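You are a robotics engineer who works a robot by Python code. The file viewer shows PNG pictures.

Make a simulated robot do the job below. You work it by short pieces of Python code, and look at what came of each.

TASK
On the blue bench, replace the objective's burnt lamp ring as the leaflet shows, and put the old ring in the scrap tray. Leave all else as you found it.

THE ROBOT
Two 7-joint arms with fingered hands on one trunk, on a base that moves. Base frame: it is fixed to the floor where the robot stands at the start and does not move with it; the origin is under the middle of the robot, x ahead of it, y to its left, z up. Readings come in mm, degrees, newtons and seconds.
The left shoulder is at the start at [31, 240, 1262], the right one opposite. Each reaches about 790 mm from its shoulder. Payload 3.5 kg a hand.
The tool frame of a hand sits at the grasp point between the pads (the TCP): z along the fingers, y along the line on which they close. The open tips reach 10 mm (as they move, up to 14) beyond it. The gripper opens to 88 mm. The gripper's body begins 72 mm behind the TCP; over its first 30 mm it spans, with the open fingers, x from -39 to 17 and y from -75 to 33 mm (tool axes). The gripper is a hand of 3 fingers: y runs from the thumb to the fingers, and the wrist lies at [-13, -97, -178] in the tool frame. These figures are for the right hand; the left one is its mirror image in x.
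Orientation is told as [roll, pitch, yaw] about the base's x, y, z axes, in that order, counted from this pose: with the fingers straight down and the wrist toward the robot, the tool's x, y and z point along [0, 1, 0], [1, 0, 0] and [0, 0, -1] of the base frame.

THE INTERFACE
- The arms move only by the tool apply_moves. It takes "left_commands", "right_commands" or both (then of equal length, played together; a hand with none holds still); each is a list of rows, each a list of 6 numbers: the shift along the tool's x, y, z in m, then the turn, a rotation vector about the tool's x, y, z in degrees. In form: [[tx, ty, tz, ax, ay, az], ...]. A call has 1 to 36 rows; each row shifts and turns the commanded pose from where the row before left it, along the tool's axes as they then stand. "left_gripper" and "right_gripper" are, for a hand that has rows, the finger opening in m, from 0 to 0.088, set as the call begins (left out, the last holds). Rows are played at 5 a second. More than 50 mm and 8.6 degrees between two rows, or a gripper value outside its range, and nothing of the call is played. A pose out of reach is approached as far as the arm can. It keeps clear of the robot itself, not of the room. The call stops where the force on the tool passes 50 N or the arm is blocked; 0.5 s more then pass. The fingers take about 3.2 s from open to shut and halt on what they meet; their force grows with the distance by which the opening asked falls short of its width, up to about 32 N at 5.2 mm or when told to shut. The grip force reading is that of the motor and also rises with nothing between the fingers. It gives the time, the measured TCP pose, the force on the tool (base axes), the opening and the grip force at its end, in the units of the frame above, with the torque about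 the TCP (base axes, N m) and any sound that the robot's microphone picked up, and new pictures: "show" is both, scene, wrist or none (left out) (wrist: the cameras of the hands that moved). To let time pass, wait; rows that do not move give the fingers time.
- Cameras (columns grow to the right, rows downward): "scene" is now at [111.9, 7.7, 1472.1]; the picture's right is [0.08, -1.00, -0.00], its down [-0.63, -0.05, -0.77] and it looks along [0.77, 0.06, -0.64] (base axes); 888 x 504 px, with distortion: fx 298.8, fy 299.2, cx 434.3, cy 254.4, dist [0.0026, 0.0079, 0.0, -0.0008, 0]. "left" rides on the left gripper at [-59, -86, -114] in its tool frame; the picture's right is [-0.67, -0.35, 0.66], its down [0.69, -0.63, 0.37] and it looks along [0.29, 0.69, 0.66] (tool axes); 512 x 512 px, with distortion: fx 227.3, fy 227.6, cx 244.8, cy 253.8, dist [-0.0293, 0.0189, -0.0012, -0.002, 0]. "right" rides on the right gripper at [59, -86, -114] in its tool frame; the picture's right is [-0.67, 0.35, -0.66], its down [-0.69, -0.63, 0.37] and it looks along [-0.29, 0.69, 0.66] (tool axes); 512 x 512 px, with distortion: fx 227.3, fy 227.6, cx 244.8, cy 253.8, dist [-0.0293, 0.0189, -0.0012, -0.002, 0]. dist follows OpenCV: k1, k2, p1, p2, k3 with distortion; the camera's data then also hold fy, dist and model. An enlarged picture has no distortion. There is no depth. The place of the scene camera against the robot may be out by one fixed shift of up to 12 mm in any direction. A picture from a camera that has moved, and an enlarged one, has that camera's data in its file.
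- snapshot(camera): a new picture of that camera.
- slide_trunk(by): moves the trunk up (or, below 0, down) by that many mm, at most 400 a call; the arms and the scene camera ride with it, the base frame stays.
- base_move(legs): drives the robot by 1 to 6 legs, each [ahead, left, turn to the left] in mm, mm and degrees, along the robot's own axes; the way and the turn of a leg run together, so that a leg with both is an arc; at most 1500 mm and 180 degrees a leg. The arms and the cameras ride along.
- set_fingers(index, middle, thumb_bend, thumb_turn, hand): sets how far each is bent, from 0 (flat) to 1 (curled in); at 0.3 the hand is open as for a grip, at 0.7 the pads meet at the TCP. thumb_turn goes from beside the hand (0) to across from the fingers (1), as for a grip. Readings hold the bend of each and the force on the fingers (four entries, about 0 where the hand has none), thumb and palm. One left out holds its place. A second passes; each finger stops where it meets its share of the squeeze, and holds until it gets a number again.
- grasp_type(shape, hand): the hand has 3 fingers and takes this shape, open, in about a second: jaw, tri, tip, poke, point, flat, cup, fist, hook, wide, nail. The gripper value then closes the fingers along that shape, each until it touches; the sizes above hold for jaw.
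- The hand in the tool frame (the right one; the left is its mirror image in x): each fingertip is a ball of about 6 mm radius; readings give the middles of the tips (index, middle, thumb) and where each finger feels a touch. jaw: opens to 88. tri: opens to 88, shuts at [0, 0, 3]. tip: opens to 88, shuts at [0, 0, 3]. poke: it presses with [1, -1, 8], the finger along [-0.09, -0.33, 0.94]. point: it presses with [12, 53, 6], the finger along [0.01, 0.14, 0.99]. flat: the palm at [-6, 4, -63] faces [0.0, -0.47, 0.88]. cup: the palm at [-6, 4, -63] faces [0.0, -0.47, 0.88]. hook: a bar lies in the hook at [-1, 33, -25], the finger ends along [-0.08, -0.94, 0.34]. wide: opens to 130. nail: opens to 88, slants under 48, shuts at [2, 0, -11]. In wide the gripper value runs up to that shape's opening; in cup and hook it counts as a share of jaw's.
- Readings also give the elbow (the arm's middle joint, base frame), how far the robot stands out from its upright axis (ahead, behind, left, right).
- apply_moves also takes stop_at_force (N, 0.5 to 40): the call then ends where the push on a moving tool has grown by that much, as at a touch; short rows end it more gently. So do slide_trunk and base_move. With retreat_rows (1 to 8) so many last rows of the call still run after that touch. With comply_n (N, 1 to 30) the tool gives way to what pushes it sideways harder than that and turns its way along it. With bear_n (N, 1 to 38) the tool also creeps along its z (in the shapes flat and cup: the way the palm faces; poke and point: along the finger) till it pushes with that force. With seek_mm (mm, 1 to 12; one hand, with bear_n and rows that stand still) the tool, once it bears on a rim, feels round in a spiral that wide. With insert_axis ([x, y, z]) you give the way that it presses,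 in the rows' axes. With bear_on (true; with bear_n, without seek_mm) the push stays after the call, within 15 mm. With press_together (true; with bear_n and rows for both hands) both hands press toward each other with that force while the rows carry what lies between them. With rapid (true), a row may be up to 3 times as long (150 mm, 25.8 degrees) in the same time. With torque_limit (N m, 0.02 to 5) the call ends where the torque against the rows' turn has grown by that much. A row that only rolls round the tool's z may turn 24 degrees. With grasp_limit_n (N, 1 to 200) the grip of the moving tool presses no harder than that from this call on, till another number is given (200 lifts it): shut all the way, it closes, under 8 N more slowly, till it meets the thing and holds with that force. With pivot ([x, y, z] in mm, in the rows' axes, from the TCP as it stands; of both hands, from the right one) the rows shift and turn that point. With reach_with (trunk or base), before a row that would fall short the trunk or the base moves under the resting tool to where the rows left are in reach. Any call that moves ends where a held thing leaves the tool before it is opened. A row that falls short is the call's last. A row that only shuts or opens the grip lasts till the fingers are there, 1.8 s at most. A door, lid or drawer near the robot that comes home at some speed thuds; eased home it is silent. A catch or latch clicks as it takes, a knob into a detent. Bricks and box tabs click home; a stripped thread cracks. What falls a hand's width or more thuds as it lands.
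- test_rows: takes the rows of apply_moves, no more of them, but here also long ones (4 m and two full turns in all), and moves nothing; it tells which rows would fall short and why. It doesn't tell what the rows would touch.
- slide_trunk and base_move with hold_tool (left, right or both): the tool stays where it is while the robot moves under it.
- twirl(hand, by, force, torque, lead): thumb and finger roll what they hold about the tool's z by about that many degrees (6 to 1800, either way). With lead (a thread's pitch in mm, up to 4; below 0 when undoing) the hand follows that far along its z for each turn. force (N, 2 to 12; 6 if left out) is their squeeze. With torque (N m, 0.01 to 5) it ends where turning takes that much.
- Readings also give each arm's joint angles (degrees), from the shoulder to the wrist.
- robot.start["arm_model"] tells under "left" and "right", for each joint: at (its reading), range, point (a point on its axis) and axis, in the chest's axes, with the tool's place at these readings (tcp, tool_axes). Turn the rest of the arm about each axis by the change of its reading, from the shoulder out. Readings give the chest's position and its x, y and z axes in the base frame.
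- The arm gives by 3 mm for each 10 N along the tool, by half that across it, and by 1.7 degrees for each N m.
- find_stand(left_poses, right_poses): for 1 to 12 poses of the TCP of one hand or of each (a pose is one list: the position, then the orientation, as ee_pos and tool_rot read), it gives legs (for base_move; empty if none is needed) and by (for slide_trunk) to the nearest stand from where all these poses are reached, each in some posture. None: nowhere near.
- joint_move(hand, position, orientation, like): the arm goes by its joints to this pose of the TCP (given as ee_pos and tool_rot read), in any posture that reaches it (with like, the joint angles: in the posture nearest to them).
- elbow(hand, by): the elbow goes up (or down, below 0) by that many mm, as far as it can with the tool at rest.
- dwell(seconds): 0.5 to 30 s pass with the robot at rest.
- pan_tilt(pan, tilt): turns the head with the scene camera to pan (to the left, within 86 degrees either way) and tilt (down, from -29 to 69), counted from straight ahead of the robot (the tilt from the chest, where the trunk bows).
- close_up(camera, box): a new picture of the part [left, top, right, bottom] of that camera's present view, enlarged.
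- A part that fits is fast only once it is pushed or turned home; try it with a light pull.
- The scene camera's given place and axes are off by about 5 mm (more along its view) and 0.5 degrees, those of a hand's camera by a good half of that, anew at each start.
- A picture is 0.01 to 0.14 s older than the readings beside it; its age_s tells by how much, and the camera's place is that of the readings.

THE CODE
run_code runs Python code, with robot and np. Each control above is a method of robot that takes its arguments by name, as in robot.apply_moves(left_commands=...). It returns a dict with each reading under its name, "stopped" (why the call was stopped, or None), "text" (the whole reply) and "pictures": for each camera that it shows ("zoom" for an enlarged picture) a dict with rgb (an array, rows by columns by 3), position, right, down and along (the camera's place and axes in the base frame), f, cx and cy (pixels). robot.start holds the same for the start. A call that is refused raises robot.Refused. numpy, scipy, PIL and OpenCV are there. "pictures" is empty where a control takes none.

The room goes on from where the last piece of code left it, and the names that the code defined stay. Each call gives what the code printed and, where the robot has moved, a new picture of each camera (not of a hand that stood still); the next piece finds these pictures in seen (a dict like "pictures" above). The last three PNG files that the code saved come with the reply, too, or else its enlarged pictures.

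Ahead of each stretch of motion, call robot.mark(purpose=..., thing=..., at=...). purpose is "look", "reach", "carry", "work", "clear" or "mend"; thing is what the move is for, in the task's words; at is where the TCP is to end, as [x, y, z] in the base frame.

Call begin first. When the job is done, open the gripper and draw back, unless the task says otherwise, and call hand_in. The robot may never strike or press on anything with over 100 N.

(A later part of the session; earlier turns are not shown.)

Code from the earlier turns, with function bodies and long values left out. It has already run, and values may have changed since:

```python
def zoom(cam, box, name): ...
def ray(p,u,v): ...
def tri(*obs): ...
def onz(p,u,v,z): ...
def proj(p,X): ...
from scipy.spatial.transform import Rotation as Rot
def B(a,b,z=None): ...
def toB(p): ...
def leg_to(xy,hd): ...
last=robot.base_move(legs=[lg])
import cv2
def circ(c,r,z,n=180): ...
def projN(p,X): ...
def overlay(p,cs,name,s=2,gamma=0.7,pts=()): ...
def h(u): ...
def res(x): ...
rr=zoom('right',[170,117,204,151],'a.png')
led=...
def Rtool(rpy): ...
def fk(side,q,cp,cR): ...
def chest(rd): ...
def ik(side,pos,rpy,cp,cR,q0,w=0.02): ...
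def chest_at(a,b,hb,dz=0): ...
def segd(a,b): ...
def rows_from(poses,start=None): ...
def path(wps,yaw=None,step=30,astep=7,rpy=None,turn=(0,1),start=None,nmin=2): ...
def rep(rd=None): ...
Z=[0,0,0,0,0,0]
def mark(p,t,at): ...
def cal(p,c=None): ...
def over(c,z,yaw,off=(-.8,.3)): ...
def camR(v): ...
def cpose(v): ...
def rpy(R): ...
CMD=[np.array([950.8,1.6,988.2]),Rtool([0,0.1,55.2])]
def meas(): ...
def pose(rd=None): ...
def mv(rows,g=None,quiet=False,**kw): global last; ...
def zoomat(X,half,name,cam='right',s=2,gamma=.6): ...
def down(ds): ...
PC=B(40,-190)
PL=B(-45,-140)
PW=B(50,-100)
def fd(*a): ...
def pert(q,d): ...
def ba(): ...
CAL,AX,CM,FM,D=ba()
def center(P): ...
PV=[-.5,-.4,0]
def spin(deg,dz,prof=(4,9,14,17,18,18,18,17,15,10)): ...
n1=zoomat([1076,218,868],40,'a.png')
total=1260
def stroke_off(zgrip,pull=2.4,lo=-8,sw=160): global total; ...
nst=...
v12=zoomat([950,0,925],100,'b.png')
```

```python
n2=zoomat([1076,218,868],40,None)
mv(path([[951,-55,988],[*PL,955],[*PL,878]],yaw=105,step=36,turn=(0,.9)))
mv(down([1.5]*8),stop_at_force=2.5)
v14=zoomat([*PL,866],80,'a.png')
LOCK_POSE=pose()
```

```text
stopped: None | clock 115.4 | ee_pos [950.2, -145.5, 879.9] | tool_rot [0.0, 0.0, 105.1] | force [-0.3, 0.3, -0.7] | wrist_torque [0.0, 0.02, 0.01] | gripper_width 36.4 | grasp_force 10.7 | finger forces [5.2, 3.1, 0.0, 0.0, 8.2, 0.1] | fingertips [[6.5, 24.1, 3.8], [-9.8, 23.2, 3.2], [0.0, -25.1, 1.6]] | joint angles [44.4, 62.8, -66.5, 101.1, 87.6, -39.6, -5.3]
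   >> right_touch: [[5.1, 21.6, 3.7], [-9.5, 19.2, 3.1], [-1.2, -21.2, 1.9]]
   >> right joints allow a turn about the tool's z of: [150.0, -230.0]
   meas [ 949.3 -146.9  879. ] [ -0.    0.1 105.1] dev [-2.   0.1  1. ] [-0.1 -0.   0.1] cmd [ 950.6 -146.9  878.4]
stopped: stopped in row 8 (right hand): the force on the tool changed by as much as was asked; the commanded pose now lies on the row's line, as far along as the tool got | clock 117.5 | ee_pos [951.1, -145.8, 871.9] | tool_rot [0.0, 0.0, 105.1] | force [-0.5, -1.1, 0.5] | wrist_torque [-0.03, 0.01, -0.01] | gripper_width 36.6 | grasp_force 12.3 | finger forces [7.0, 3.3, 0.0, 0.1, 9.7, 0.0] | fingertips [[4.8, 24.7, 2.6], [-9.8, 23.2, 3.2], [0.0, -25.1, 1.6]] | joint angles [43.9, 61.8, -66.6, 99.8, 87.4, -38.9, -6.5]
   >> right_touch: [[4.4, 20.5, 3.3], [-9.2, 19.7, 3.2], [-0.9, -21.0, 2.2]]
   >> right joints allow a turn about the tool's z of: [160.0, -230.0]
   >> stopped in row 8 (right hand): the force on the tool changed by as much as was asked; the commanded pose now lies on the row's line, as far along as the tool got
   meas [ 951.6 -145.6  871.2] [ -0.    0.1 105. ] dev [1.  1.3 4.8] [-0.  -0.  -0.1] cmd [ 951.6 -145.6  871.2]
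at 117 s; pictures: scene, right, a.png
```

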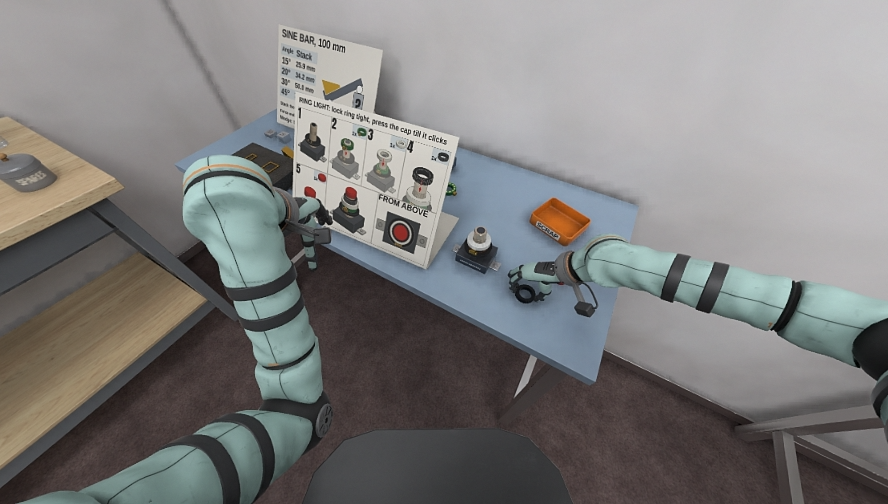

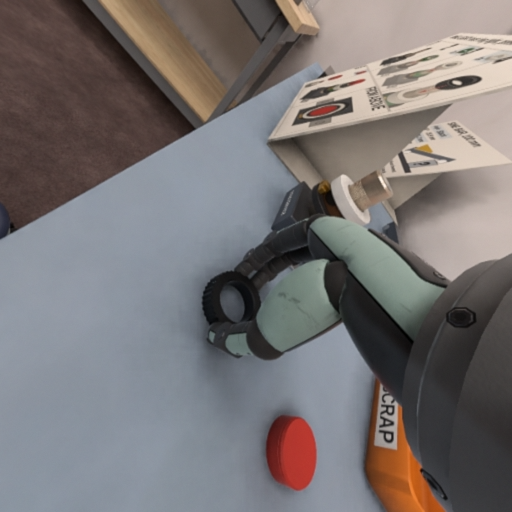

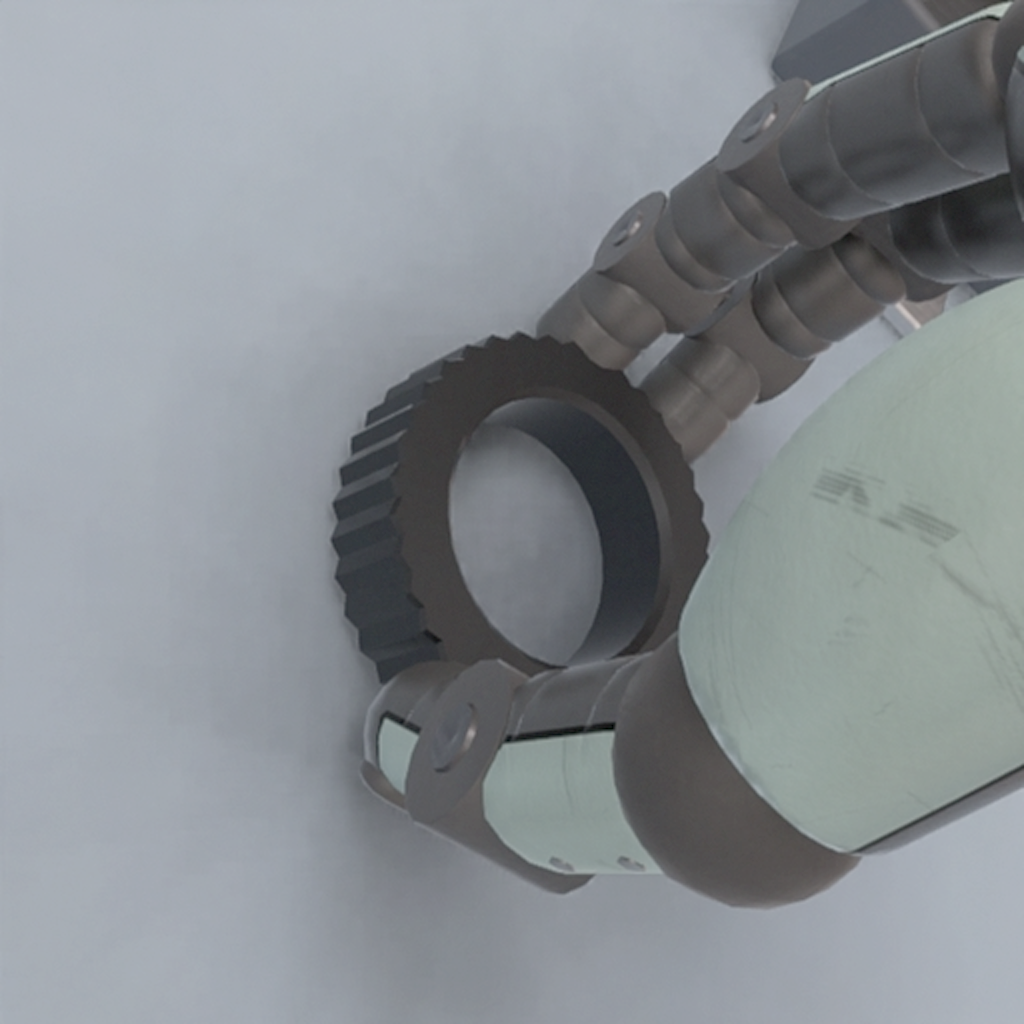

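```python
c1=zoomat([*PC,868],55,None)
mark('clear','lock ring',[*PL,930])
mv([Z],g=50,quiet=True)
t=over(AX,932.2,72,off=(-.5,-.4))
mark('reach','white diffuser ring',t)
mv(path([[*PL,955],[951,-85,1000],[t[0],t[1],1000],[t[0],t[1],965],[t[0],t[1],945]],yaw=72,step=36,turn=(.1,.85)),g=68)
mv(path([t],yaw=72,step=8),g=63)
mv([Z],g=0,grasp_limit_n=12)
print(center(last['right_touch']))
v15=zoomat([950,0,925],100,'a.png')
```

```text
stopped: None | clock 121.1 | ee_pos [947.5, 0.9, 946.8] | tool_rot [0.0, 0.2, 71.6] | force [0.5, 0.3, 0.3] | wrist_torque [0.01, 0.0, 0.0] | gripper_width 67.3 | grasp_force 0.1 | finger forces [0.0, 0.1, 0.0, 0.0, 0.0, 0.1] | fingertips [[6.2, 39.5, 2.5], [-10.4, 38.5, 3.0], [-0.2, -40.9, 1.5]] | joint angles [60.7, 42.9, -66.1, 90.7, 64.0, -63.3, 59.3]
   >> right joints allow a turn about the tool's z of: [90.0, -90.0]
   meas [948.4   0.9 945.8] [-0.1  0.2 71.8] dev [-1.9  0.1  0.8] [-0.2  0.  -0.2] cmd [949.6   0.8 945.3]
stopped: None | clock 121.9 | ee_pos [950.2, 0.1, 931.3] | tool_rot [0.0, 0.1, 71.7] | force [-0.1, -0.8, -0.2] | wrist_torque [0.02, -0.04, -0.04] | gripper_width 62.5 | grasp_force 0.0 | finger forces [0.0, 0.1, 0.0, 0.0, 0.0, 0.1] | fingertips [[5.0, 36.6, 3.4], [-9.2, 37.5, 3.7], [0.5, -38.1, 2.9]] | joint angles [59.4, 42.2, -66.4, 89.5, 62.2, -61.7, 58.7]
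   >> right joints allow a turn about the tool's z of: [120.0, -90.0]
   meas [949.2   0.1 932.4] [ 0.   0.  71.7] dev [-1.  -0.7  0.2] [-0.   0.  -0.3] cmd [949.9   0.6 932.3]
stopped: None | clock 123.9 | ee_pos [950.6, 0.4, 931.4] | tool_rot [0.0, 0.1, 71.7] | force [-1.0, 2.3, -0.2] | wrist_torque [0.02, 0.0, 0.0] | gripper_width 45.6 | grasp_force 11.7 | finger forces [7.7, 4.5, 0.0, 0.0, 11.1, 0.0] | fingertips [[4.6, 28.9, 3.2], [-9.5, 29.4, 3.4], [-0.1, -29.9, 4.0]] | joint angles [59.4, 42.2, -66.4, 89.4, 62.3, -61.5, 58.4]
   >> right_mean force: [-0.28, 0.48, -0.01]
   >> right_touch: [[4.4, 25.6, 3.3], [-9.3, 26.4, 2.9], [0.3, -25.8, 2.7]]
   >> right joints allow a turn about the tool's z of: [120.0, -90.0]
   meas [949.6   0.4 932.5] [ 0.1 -0.  71.8] dev [-0.3 -0.2  0.2] [ 0.   0.  -0.2] cmd [949.9   0.6 932.3]
(array([-3.9,  0.4]), np.float64(26.5))
at 124 s; pictures: scene, right, a.png
```

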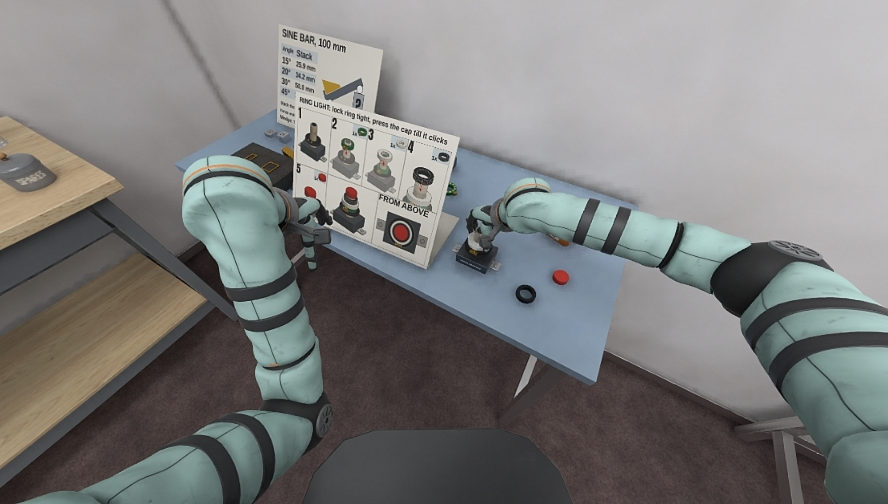

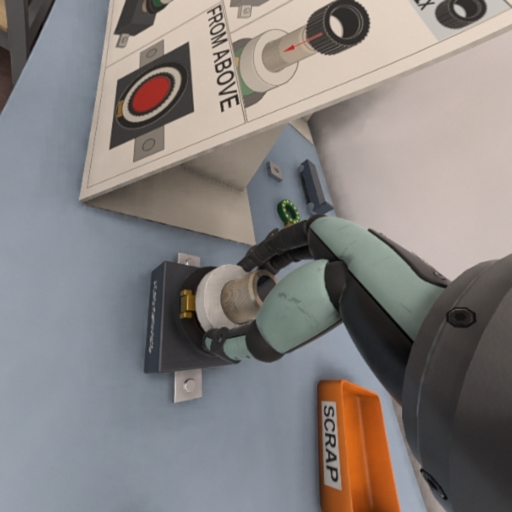

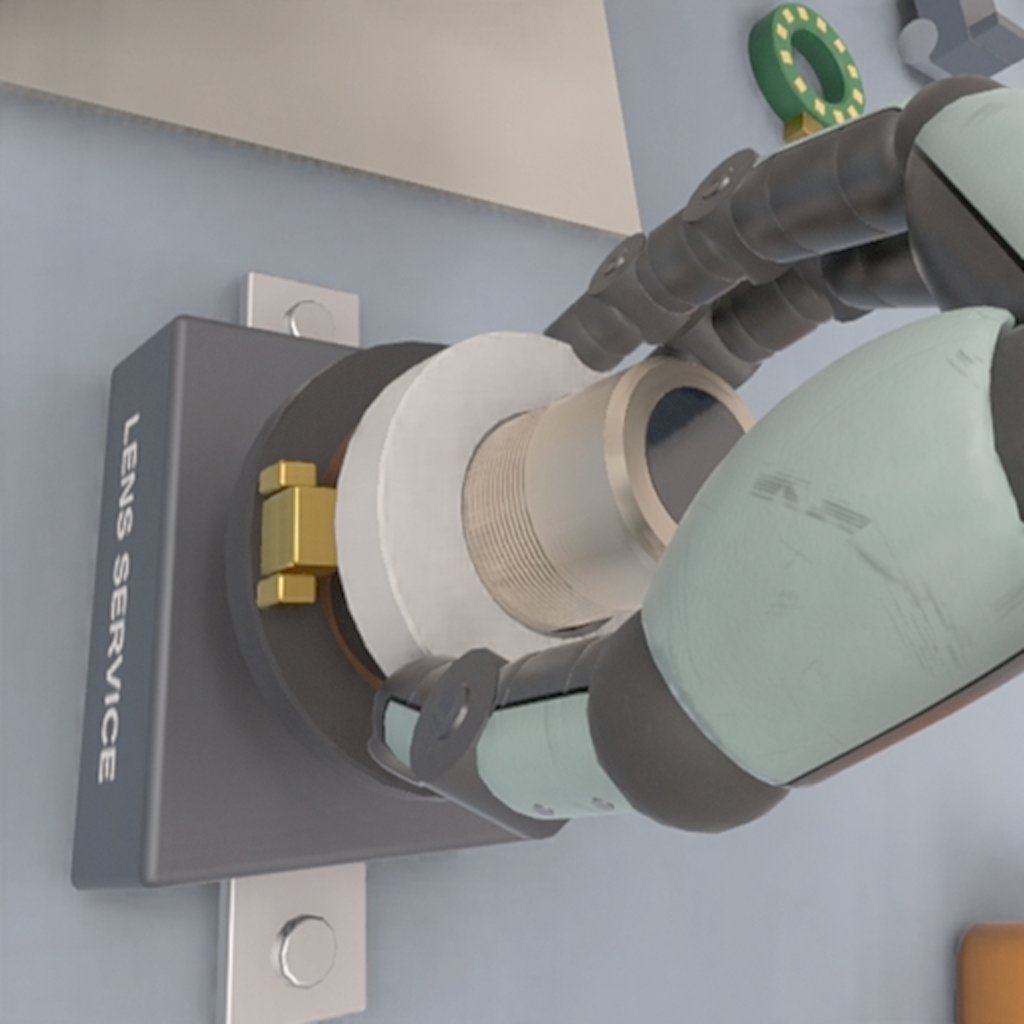

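```python
mark('carry','white diffuser ring',[*PW,872])
mv(path([CMD[0]+[0,0,47]],step=5),stop_at_force=8)
v16=zoomat([950,0,950],100,'a.png')
```

```text
stopped: None | clock 126.8 | ee_pos [951.3, -0.2, 978.9] | tool_rot [0.0, 0.1, 71.6] | force [-0.2, -0.4, -0.1] | wrist_torque [0.01, 0.0, -0.03] | gripper_width 45.7 | grasp_force 11.5 | finger forces [7.4, 4.5, 0.1, 0.1, 11.5, 0.0] | fingertips [[4.6, 28.9, 3.2], [-8.5, 28.9, 3.2], [-0.1, -29.9, 4.0]] | joint angles [63.2, 45.2, -64.7, 93.6, 68.3, -66.8, 60.1]
   >> right_touch: [[4.5, 25.8, 3.1], [-8.6, 26.0, 3.3], [-0.8, -25.7, 3.5]]
   >> right joints allow a turn about the tool's z of: [80.0, -100.0]
   meas [951.8   0.6 978.8] [-0.   0.  71.7] dev [ 2.   0.1 -0.5] [-0.   0.  -0.2] cmd [950.5   0.6 979.1]
at 127 s; pictures: scene, right, a.png
```

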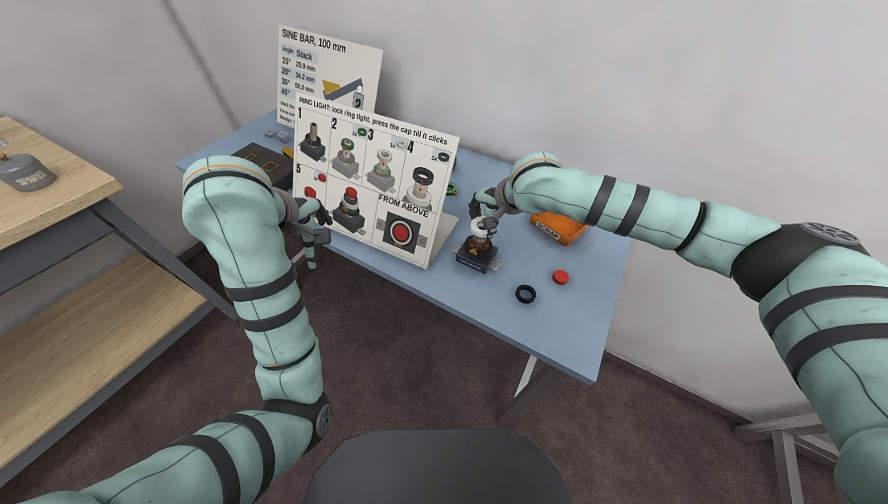

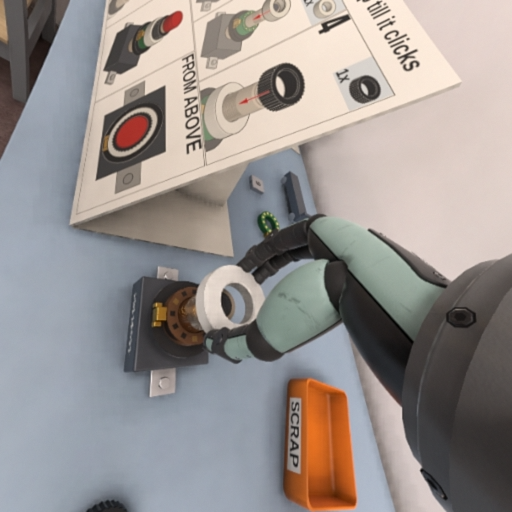

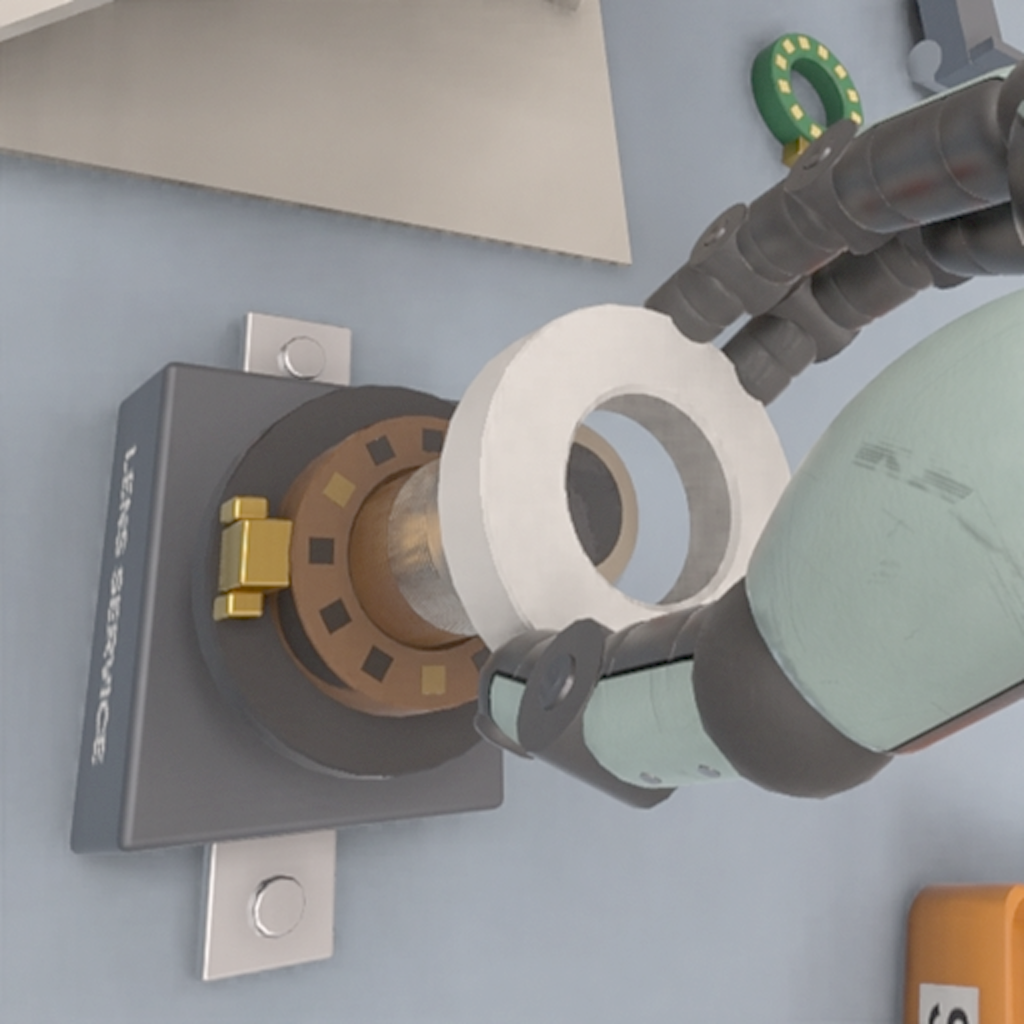

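```python
tr1=zoomat([1190,-77,885],85,'b.png')
mv(path([[995,-45,985],[*PW,950],[*PW,877]],yaw=68,step=32))
mv(down([1.5]*8),stop_at_force=2.5)
v17=zoomat([*PW,866],80,'c.png',s=1)
W_POSE=pose()
assert last['stopped']
mark('clear','white diffuser ring',[*PW,930])
mv([Z],g=62,quiet=True)
t=over(AX+[.1,.2],921.7,60,off=(-.5,-.4))
mark('reach','burnt lamp ring',t)
mv(path([[*PW,950],[1000,-50,998],[t[0],t[1],998],[t[0],t[1],965],[t[0],t[1],936]],yaw=60,step=32),g=62)
v18=zoomat([950,0,920],100,'a.png')
```

```text
stopped: None | clock 129.4 | ee_pos [1031.1, -82.5, 876.9] | tool_rot [0.0, 0.2, 68.3] | force [-0.2, -0.3, 0.4] | wrist_torque [-0.02, 0.01, 0.0] | gripper_width 45.7 | grasp_force 12.2 | finger forces [7.2, 4.6, 0.0, 0.1, 11.5, 0.0] | fingertips [[4.6, 28.9, 3.2], [-8.5, 28.9, 3.2], [-0.1, -29.9, 4.0]] | joint angles [49.4, 52.4, -64.8, 86.7, 60.7, -47.5, 46.3]
   >> right_touch: [[4.7, 26.2, 3.2], [-8.4, 25.6, 2.9], [-1.7, -26.3, 3.0]]
   >> right joints allow a turn about the tool's z of: [130.0, -10.0]
   meas [1031.5  -82.6  876.1] [-0.2  0.2 68.3] dev [-0.1 -0.3 -0.9] [-0.3 -0.1  0.3] cmd [1031.6  -82.4  876.7]
stopped: stopped in row 6 (right hand): the force on the tool changed by as much as was asked; the commanded pose now lies on the row's line, as far along as the tool got | clock 131.2 | ee_pos [1031.1, -82.1, 872.8] | tool_rot [0.0, 0.2, 68.3] | force [-0.3, 1.0, 1.5] | wrist_torque [0.01, 0.01, 0.02] | gripper_width 45.4 | grasp_force 12.2 | finger forces [6.9, 5.0, 0.0, 0.1, 11.6, 0.0] | fingertips [[6.1, 28.9, 3.2], [-8.8, 30.4, 3.2], [-0.8, -30.4, 3.1]] | joint angles [49.0, 51.7, -64.9, 85.7, 60.1, -46.7, 45.8]
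   >> right_touch: [[4.7, 26.4, 3.4], [-8.8, 26.4, 3.1], [-0.7, -25.4, 2.3]]
   >> right joints allow a turn about the tool's z of: [130.0, -10.0]
   >> stopped in row 6 (right hand): the force on the tool changed by as much as was asked; the commanded pose now lies on the row's line, as far along as the tool got
   meas [1031.6  -82.7  871. ] [-0.1  0.2 68.2] dev [ 0.  -0.2  6.3] [-0.2  0.1  0.1] cmd [1031.6  -82.7  871. ]
stopped: None | clock 135.1 | ee_pos [951.4, 2.0, 935.9] | tool_rot [-0.3, -0.1, 59.8] | force [0.0, -0.2, 0.6] | wrist_torque [0.01, 0.0, 0.03] | gripper_width 63.3 | grasp_force 0.1 | finger forces [0.0, 0.0, 0.0, 0.1, 0.1, 0.0] | fingertips [[5.3, 36.6, 4.3], [-8.7, 37.1, 3.9], [0.6, -36.8, 3.9]] | joint angles [59.8, 40.4, -66.5, 90.8, 57.7, -71.2, 76.8]
   >> right joints allow a turn about the tool's z of: [110.0, -100.0]
   meas [952.3   1.  935.8] [-0.2 -0.1 59.8] dev [ 1.9 -0.1 -0.2] [ 0.  -0.2 -0.2] cmd [951.1   1.  935.9]
at 135 s; pictures: scene, right, b.png, c.png, a.png
```

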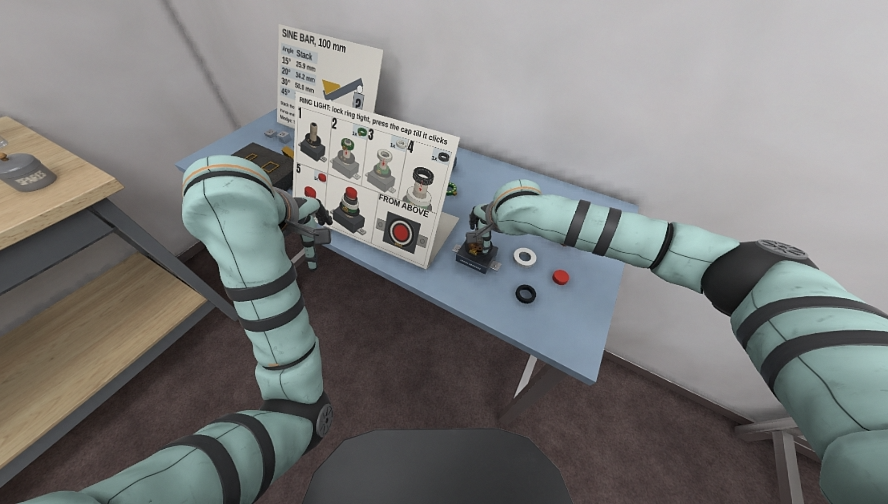

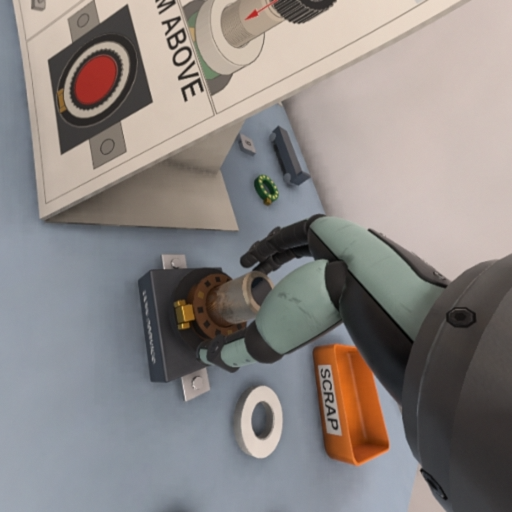

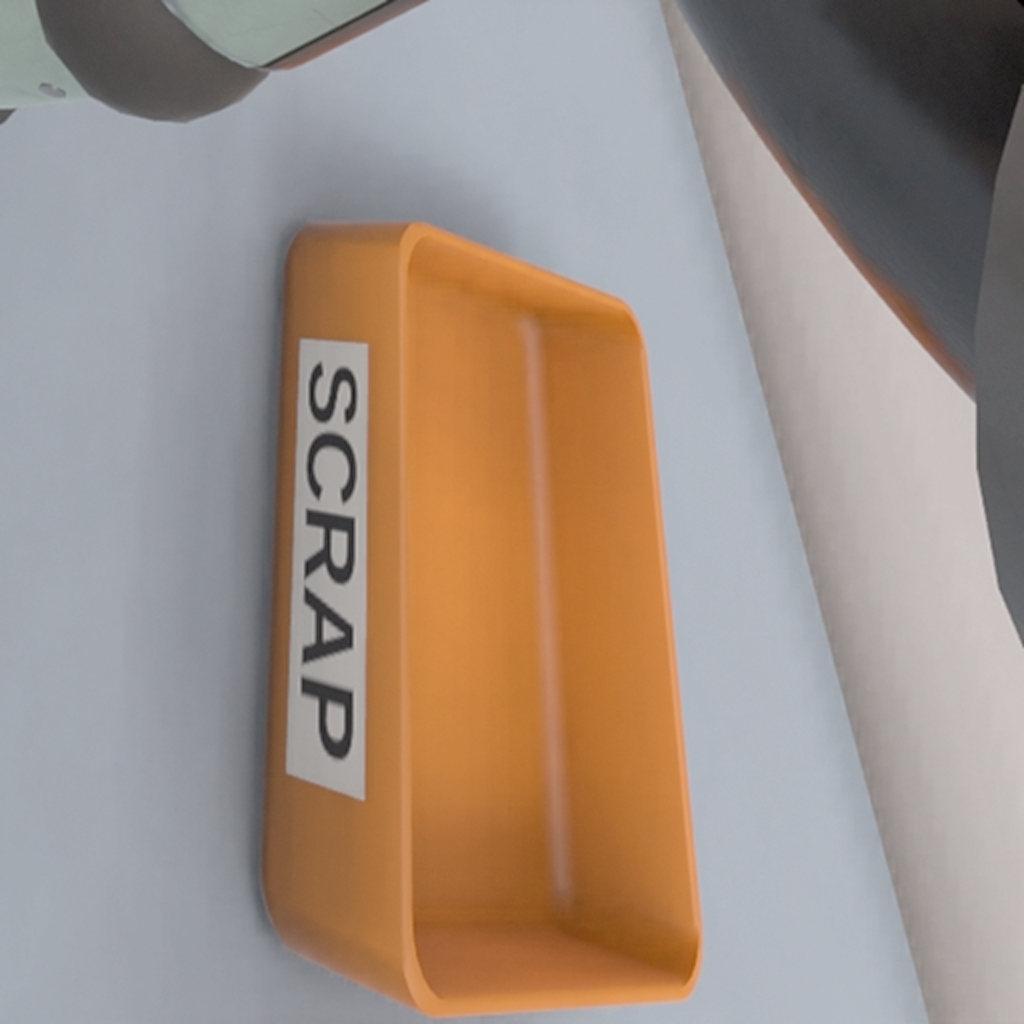

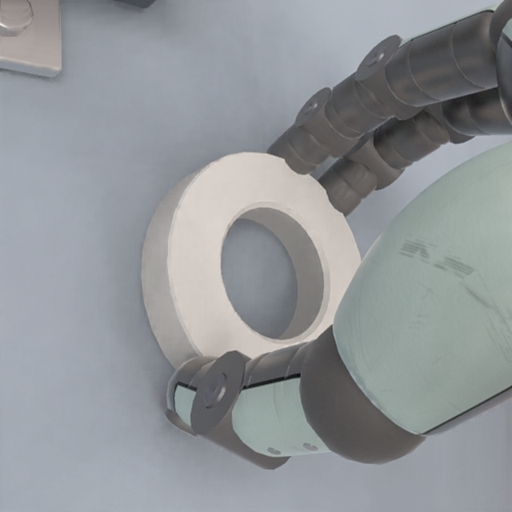

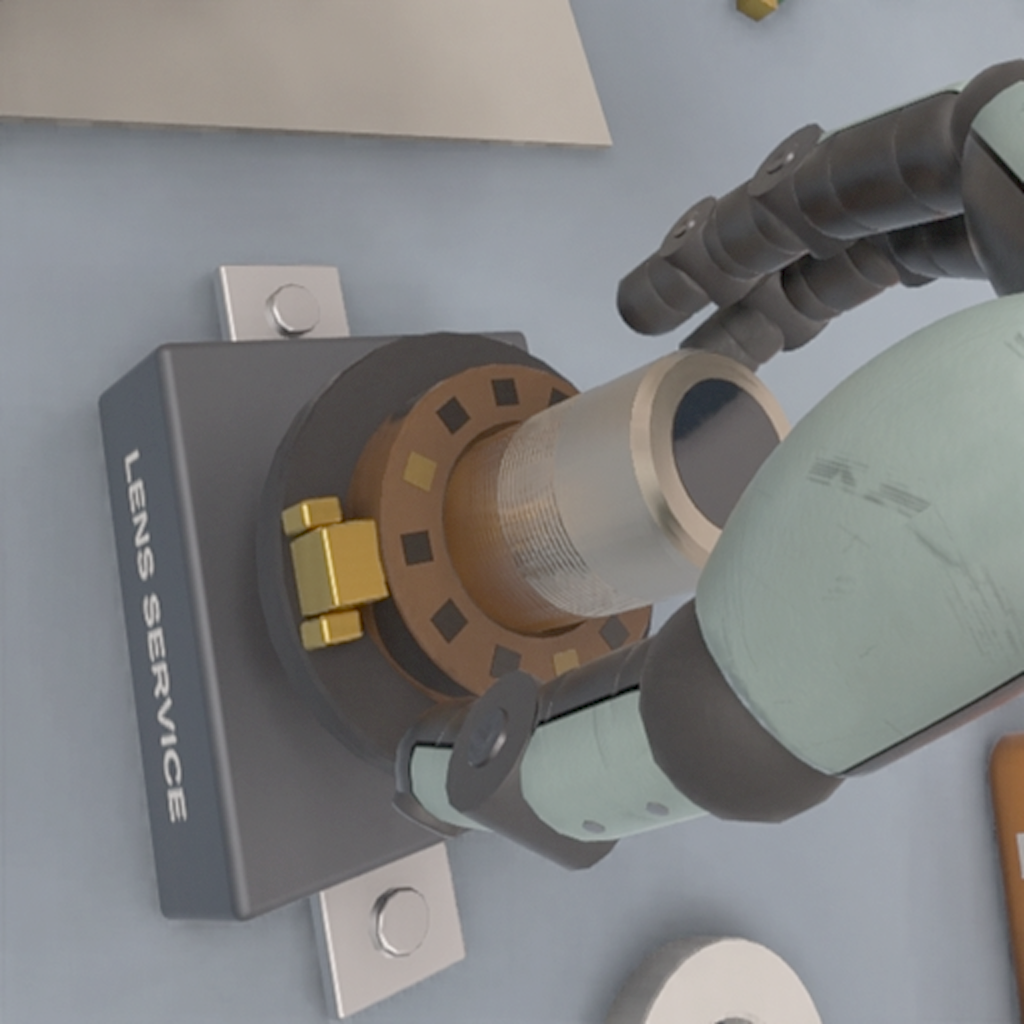

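```python
tr2=zoomat([1190,-77,885],85,'b.png')
w1=zoomat([*PW,868],55,None)
mv(path([t+[0,0,.3]],yaw=60,step=5),g=57,stop_at_force=4)
assert not last['stopped']
mv([Z],g=0,grasp_limit_n=12)
v19=zoomat([950,0,920],100,'a.png')
mark('carry','burnt lamp ring',[1185,-77,875])
mv(path([CMD[0]+[0,0,57]],step=5),stop_at_force=8)
v20=zoomat([950,0,950],100,'c.png')
```

```text
stopped: None | clock 136.4 | ee_pos [950.6, 0.4, 922.3] | tool_rot [-0.2, -0.1, 59.8] | force [-0.1, 0.6, 0.5] | wrist_torque [0.02, 0.01, 0.0] | gripper_width 58.3 | grasp_force 0.1 | finger forces [0.0, 0.0, 0.0, 0.1, 0.0, 0.0] | fingertips [[5.0, 33.8, 4.5], [-9.7, 33.8, 4.4], [0.6, -35.1, 2.9]] | joint angles [58.7, 39.4, -66.9, 89.5, 55.7, -69.7, 76.5]
   >> right joints allow a turn about the tool's z of: [110.0, -100.0]
   meas [949.8   1.2 921.8] [-0.2 -0.2 59.7] dev [-0.7  0.2 -0.2] [ 0.1 -0.2 -0.3] cmd [950.2   1.1 921.9]
stopped: None | clock 137.9 | ee_pos [951.1, 0.5, 922.1] | tool_rot [-0.3, -0.1, 59.8] | force [1.0, 0.6, 0.4] | wrist_torque [0.0, 0.03, 0.01] | gripper_width 40.7 | grasp_force 11.8 | finger forces [7.0, 3.9, 0.0, 0.0, 10.2, 0.0] | fingertips [[5.2, 25.9, 3.4], [-10.2, 25.9, 2.8], [-0.1, -27.9, 2.8]] | joint angles [58.7, 39.4, -66.9, 89.5, 55.7, -69.7, 76.5]
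   >> right_mean force: [0.42, 0.53, 0.01]
   >> right_touch: [[4.7, 21.4, 2.8], [-8.3, 21.5, 3.3], [0.5, -23.3, 2.2]]
   >> right joints allow a turn about the tool's z of: [110.0, -100.0]
   meas [950.2   1.3 921.6] [-0.2 -0.2 59.7] dev [ 0.   0.2 -0.3] [ 0.  -0.2 -0.2] cmd [950.2   1.2 921.8]
stopped: None | clock 141.2 | ee_pos [948.5, 1.2, 979.7] | tool_rot [-0.3, -0.1, 59.8] | force [-0.2, 0.2, -1.1] | wrist_torque [0.0, 0.0, -0.01] | gripper_width 39.5 | grasp_force 8.2 | finger forces [4.8, 4.1, 0.0, 0.0, 8.7, 0.1] | fingertips [[4.8, 24.9, 3.6], [-9.1, 24.9, 3.5], [-0.1, -29.7, 2.2]] | joint angles [63.0, 42.8, -64.2, 95.0, 63.7, -76.9, 78.2]
   >> right_touch: [[5.5, 21.1, 2.7], [-7.0, 20.9, 4.2], [0.8, -24.7, 1.7]]
   >> right joints allow a turn about the tool's z of: [70.0, -110.0]
   meas [949.7   1.3 978.7] [-0.2 -0.  59.7] dev [-0.5  0.1 -0.1] [-0.1 -0.  -0.1] cmd [950.    1.2 978.8]
at 141 s; pictures: scene, right, b.png, a.png, c.png
```

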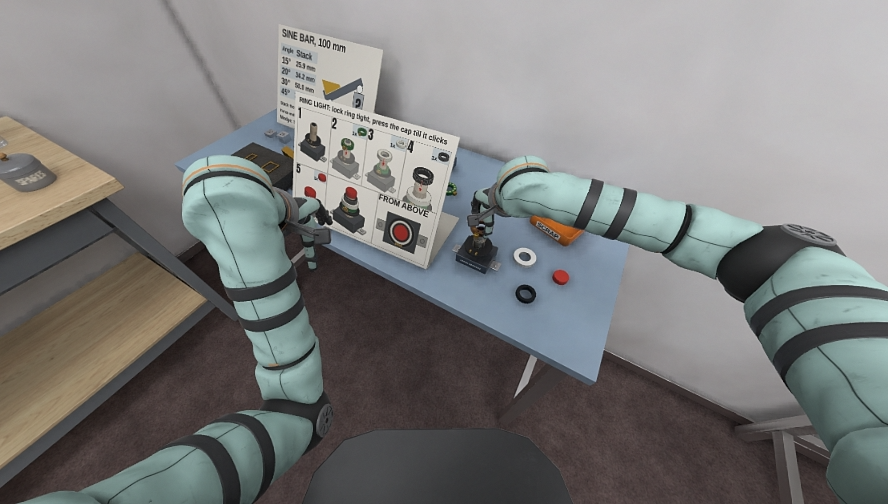

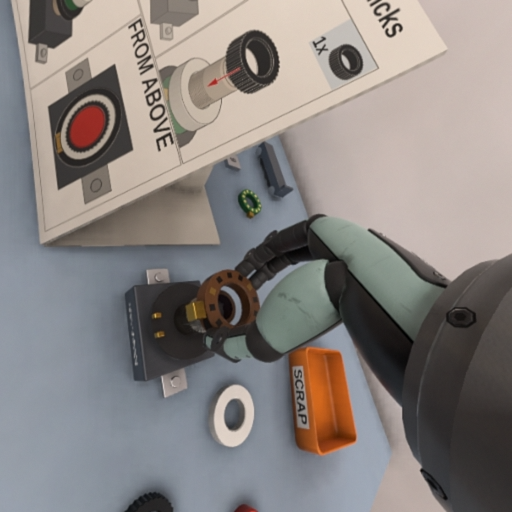

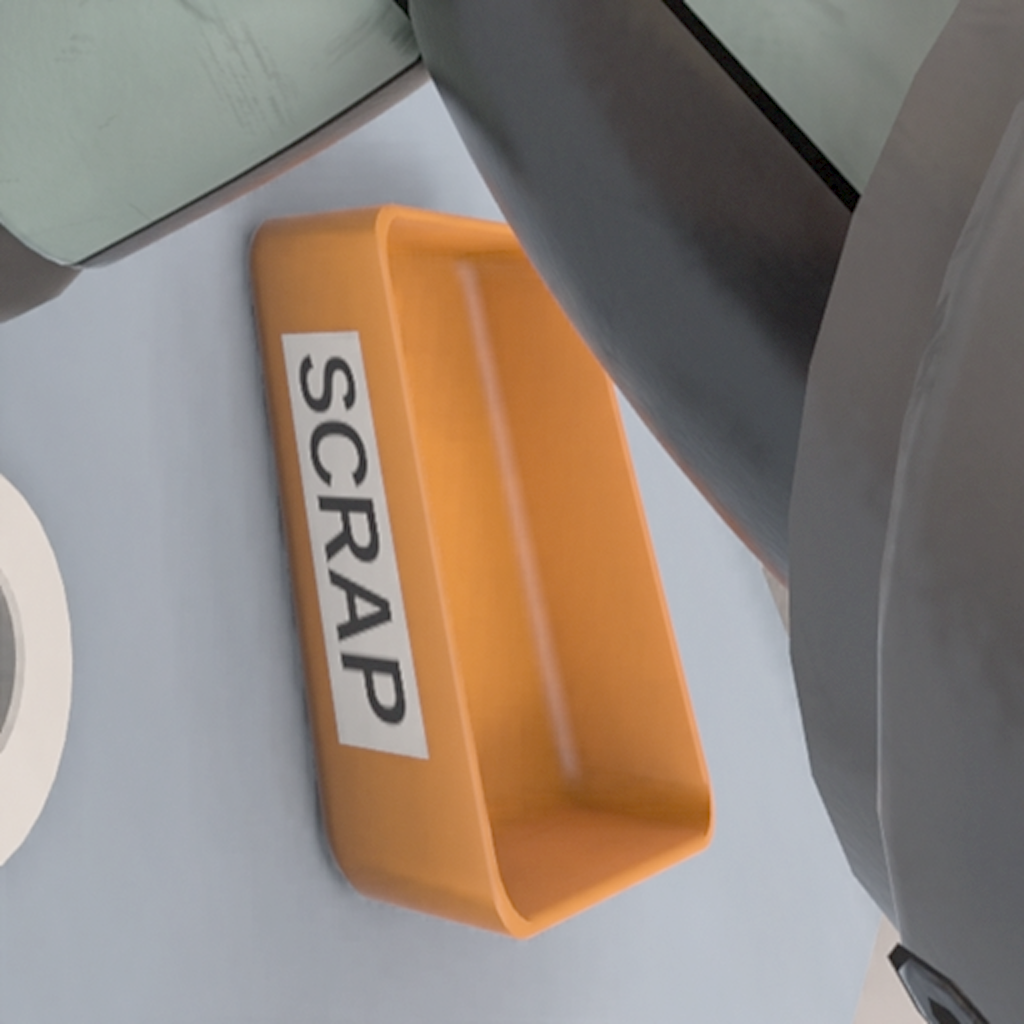

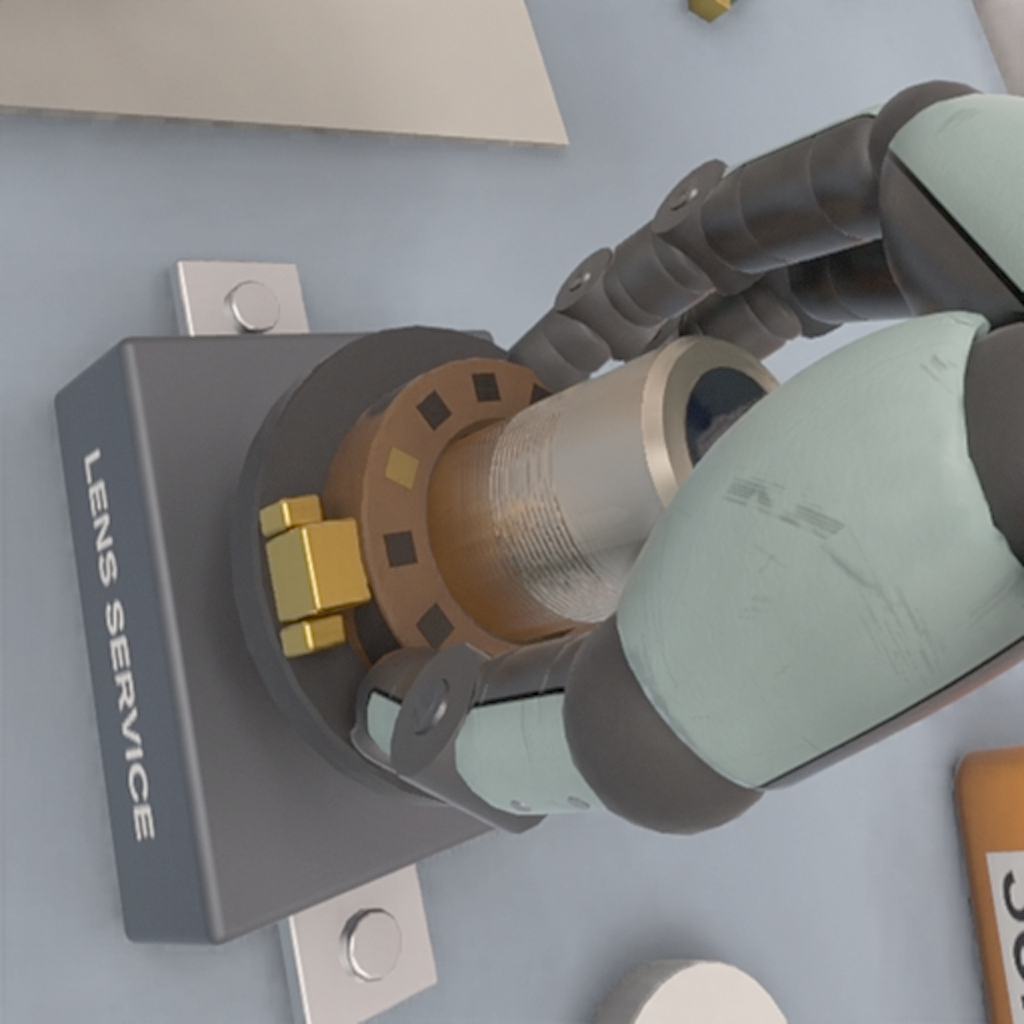

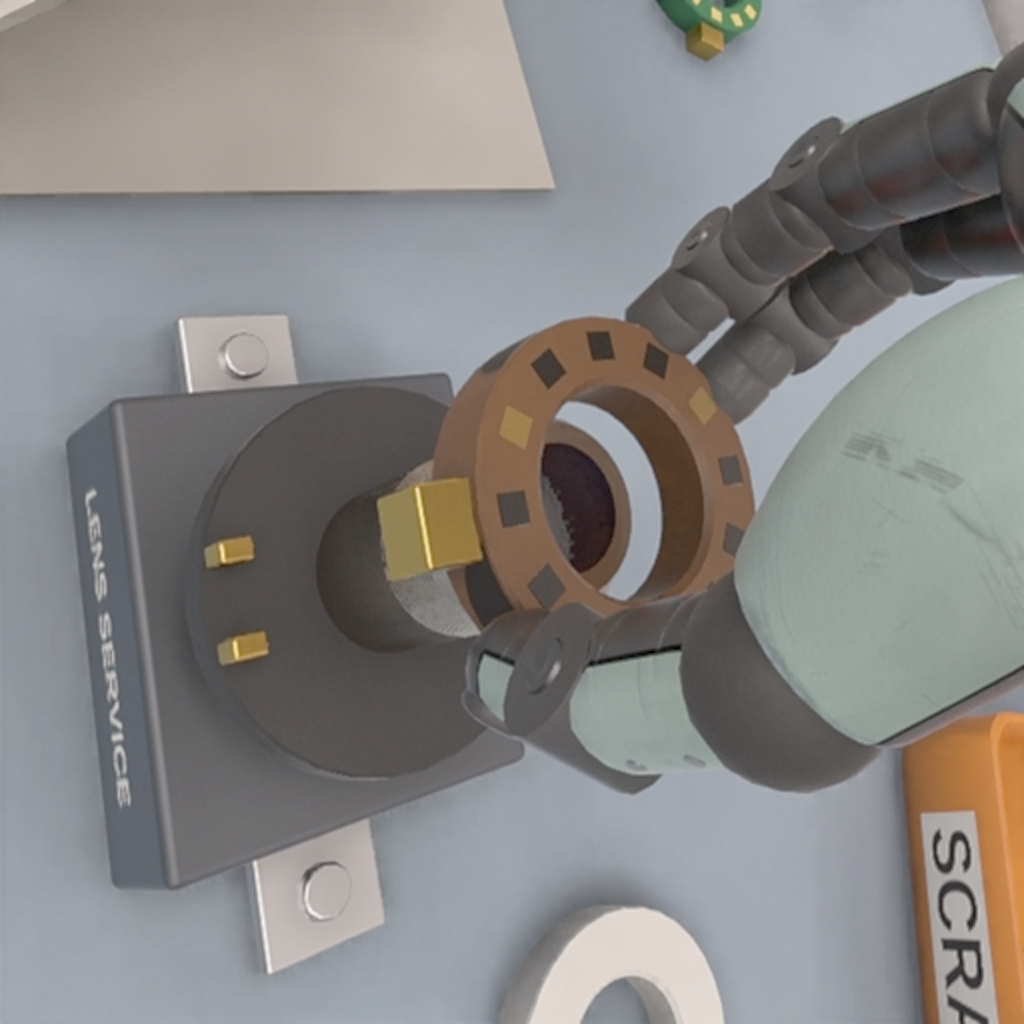

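```python
a,b=cal(tr1),cal(tr2)
print(tri((a,*h((412,226))),(b,*h((385,208)))),tri((a,*h((428,1008))),(b,*h((518,934)))))
TC=np.array([onz(a,*h(u),893) for u in [(405,215),(640,305),(703,993),(415,1020)]]);print(TC,TC.mean(0))
print('bottom',onz(a,*h((288,240)),862),onz(a,*h((268,925)),862))
led1=[(466,575),(506,691),(561,759),(614,761),(651,697),(662,592),(645,474),(608,371),(559,306),(509,297),(470,347),(454,448)]
led0=[led[i] for i in (8,7,6,5,4,3,2,1,0,11,10,9)]
P=np.array([tri((cal(n1),*h(u)),(cal(rr),*h(w)))[0] for u,w in zip(led1,led0)]);NR=P.mean(0);print(NR,np.hypot(*(P-NR)[:,:2].T),np.degrees(np.arctan2((P-NR)[:,1],(P-NR)[:,0])),P[:,2])
K=np.array([[227.3,0,244.8],[0,227.6,253.8],[0,0,1]]);DD=np.array([-0.0293,0.0189,-0.0012,-0.002,0])
x,y,hd=last['robot x, y, heading'];Rz=Rot.from_euler('z',-hd,degrees=True).as_matrix()
for u in [(127,10),(112,70),(95,125),(83,165)]:
    n=cv2.undistortPoints(np.array([[u]],float),K,DD)[0,0];d=v12['along']+n[0]*v12['right']+n[1]*v12['down']
    o=Rz@(v12['position']-[x,y,0]);d=Rz@d;s=-(o[:2]@d[:2])/(d[:2]@d[:2]);print('trunk tangent',o+s*d)
print(last['chest position'],last['left_ee_pos'],last['left_elbow'],last['trunk travel left (down, up)'],toB([x,y]))
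q0=np.array(last['right_joint angles'])
for st in [(-410,-100,45),(-410,-100,50),(-420,-80,50),(-420,-100,55),(-430,-100,60),(-410,-130,55),(-410,-150,60),(-420,-150,65)]:
    cp,cR=chest_at(*st,0);o=[];q=q0
    for P_,yw in (([950,1,980],60),([1175,-77,875],85),([*NR[:2],871],133)):
        q,er=ik('right',np.array(P_),[0,0,yw],cp,cR,q);pts=fk('right',q,cp,cR)[2];o+=[q.round().astype(int).tolist(),round(er)]
    print(st,o,round(segd(pts[3],pts[5])))
```

```text
(array([1142.3,  -16.4,  898.1]), [0.23, 0.23]) (array([1142.5, -132.3,  895.7]), [0.56, 0.56])
[[1147.1  -13.3  893. ]
 [1244.1  -17.6  893. ]
 [1237.8 -137.2  893. ]
 [1143.  -134.   893. ]] [1193.   -75.5  893. ]
bottom [1144.9  -18.8  862. ] [1141.7 -130.4  862. ]
[1078.4  226.4  869.1] [19.3 19.4 19.6 19.8 19.2 18.8 19.7 19.8 19.5 19.6 19.7 19.8] [ -90.1  -59.6  -29.9    1.1   28.9   59.3   89.4  118.7  150.1  179.7 -150.1 -120.5] [869.  869.  869.  868.8 869.4 869.6 869.  868.9 869.3 869.2 869.3 869.3]
trunk tangent [123.6 139.3 844.1]
trunk tangent [125.9 140.5 742.4]
trunk tangent [125.3 140.2 600.3]
trunk tangent [125.9 140.5 452.2]
[492.7, -341.8, 1258.3] [654.3, 116.6, 1061.6] [487.2, -72.0, 1001.2] [-334.0, 120.0] [-528.  -190.7]
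(-410, -100, 45) [[43, 71, -63, 141, 57, -95, 114], 0, [0, 69, -16, 94, 92, -45, -11], 0, [65, 21, -32, 11, 110, -76, -68], 12] 104
(-410, -100, 50) [[14, 62, -32, 144, 59, -108, 103], 0, [-11, 48, 13, 97, 86, -69, -12], 0, [57, 23, 1, 21, 83, -86, -61], 0] 111
(-420, -80, 50) [[-2, 27, -4, 144, 57, -123, 71], 1, [-3, 29, 33, 95, 83, -94, -18], 0, [54, 22, 16, 26, 72, -93, -60], 0] 105
(-420, -100, 55) [[-4, 24, -1, 144, 56, -126, 71], 6, [-6, 27, 38, 97, 83, -95, -16], 0, [49, 24, 20, 34, 72, -96, -56], 0] 111
(-430, -100, 60) [[-10, 44, 0, 144, 60, -113, 82], 14, [-16, 33, 38, 97, 87, -86, -17], 0, [42, 29, 18, 41, 80, -98, -52], 0] 115
(-410, -130, 55) [[22, 70, -41, 144, 59, -105, 114], 0, [-17, 55, 10, 99, 85, -58, -7], 0, [55, 27, -1, 23, 86, -84, -59], 0] 117
(-410, -150, 60) [[7, 58, -23, 144, 60, -116, 107], 0, [-19, 42, 23, 101, 82, -71, -7], 0, [49, 28, 8, 30, 81, -88, -55], 0] 124
(-420, -150, 65) [[-6, 32, -1, 144, 57, -126, 85], 8, [-15, 27, 41, 101, 82, -89, -13], 0, [43, 29, 23, 38, 75, -96, -52], 0] 121
at 141 s; pictures: none, as the robot has not moved
```

```python
for yw,X in ((70,1182),(78,1180),(85,1180)):
    rows=path([[1020,-20,990],[X,-76,975],[X,-76,925],[X,-76,877]],yaw=yw,step=36)
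    print(yw,len(rows),robot.test_rows(right_commands=rows)['text'])
```

```text
70 12 every row is in reach
right fingertips at the last pose, as now bent (base frame): [[1185.0, -51.0, 874.0], [1199.0, -55.0, 873.0], [1172.0, -103.0, 875.0]]
78 12 every row is in reach
right fingertips at the last pose, as now bent (base frame): [[1180.0, -51.0, 874.0], [1194.0, -53.0, 873.0], [1174.0, -104.0, 875.0]]
85 12 right hand would fall short: row 11, 12 (row 11: the arm is stretched; short by 10.0 mm and 1.0 degrees; the last pose is in reach with the trunk moved by -100.0 mm; with reach_with the robot looks for a place from which the rows are in reach)
right fingertips at the last pose, as now bent (base frame): [[1177.0, -51.0, 874.0], [1191.0, -52.0, 873.0], [1177.0, -105.0, 875.0]]
at 141 s; pictures: scene
```

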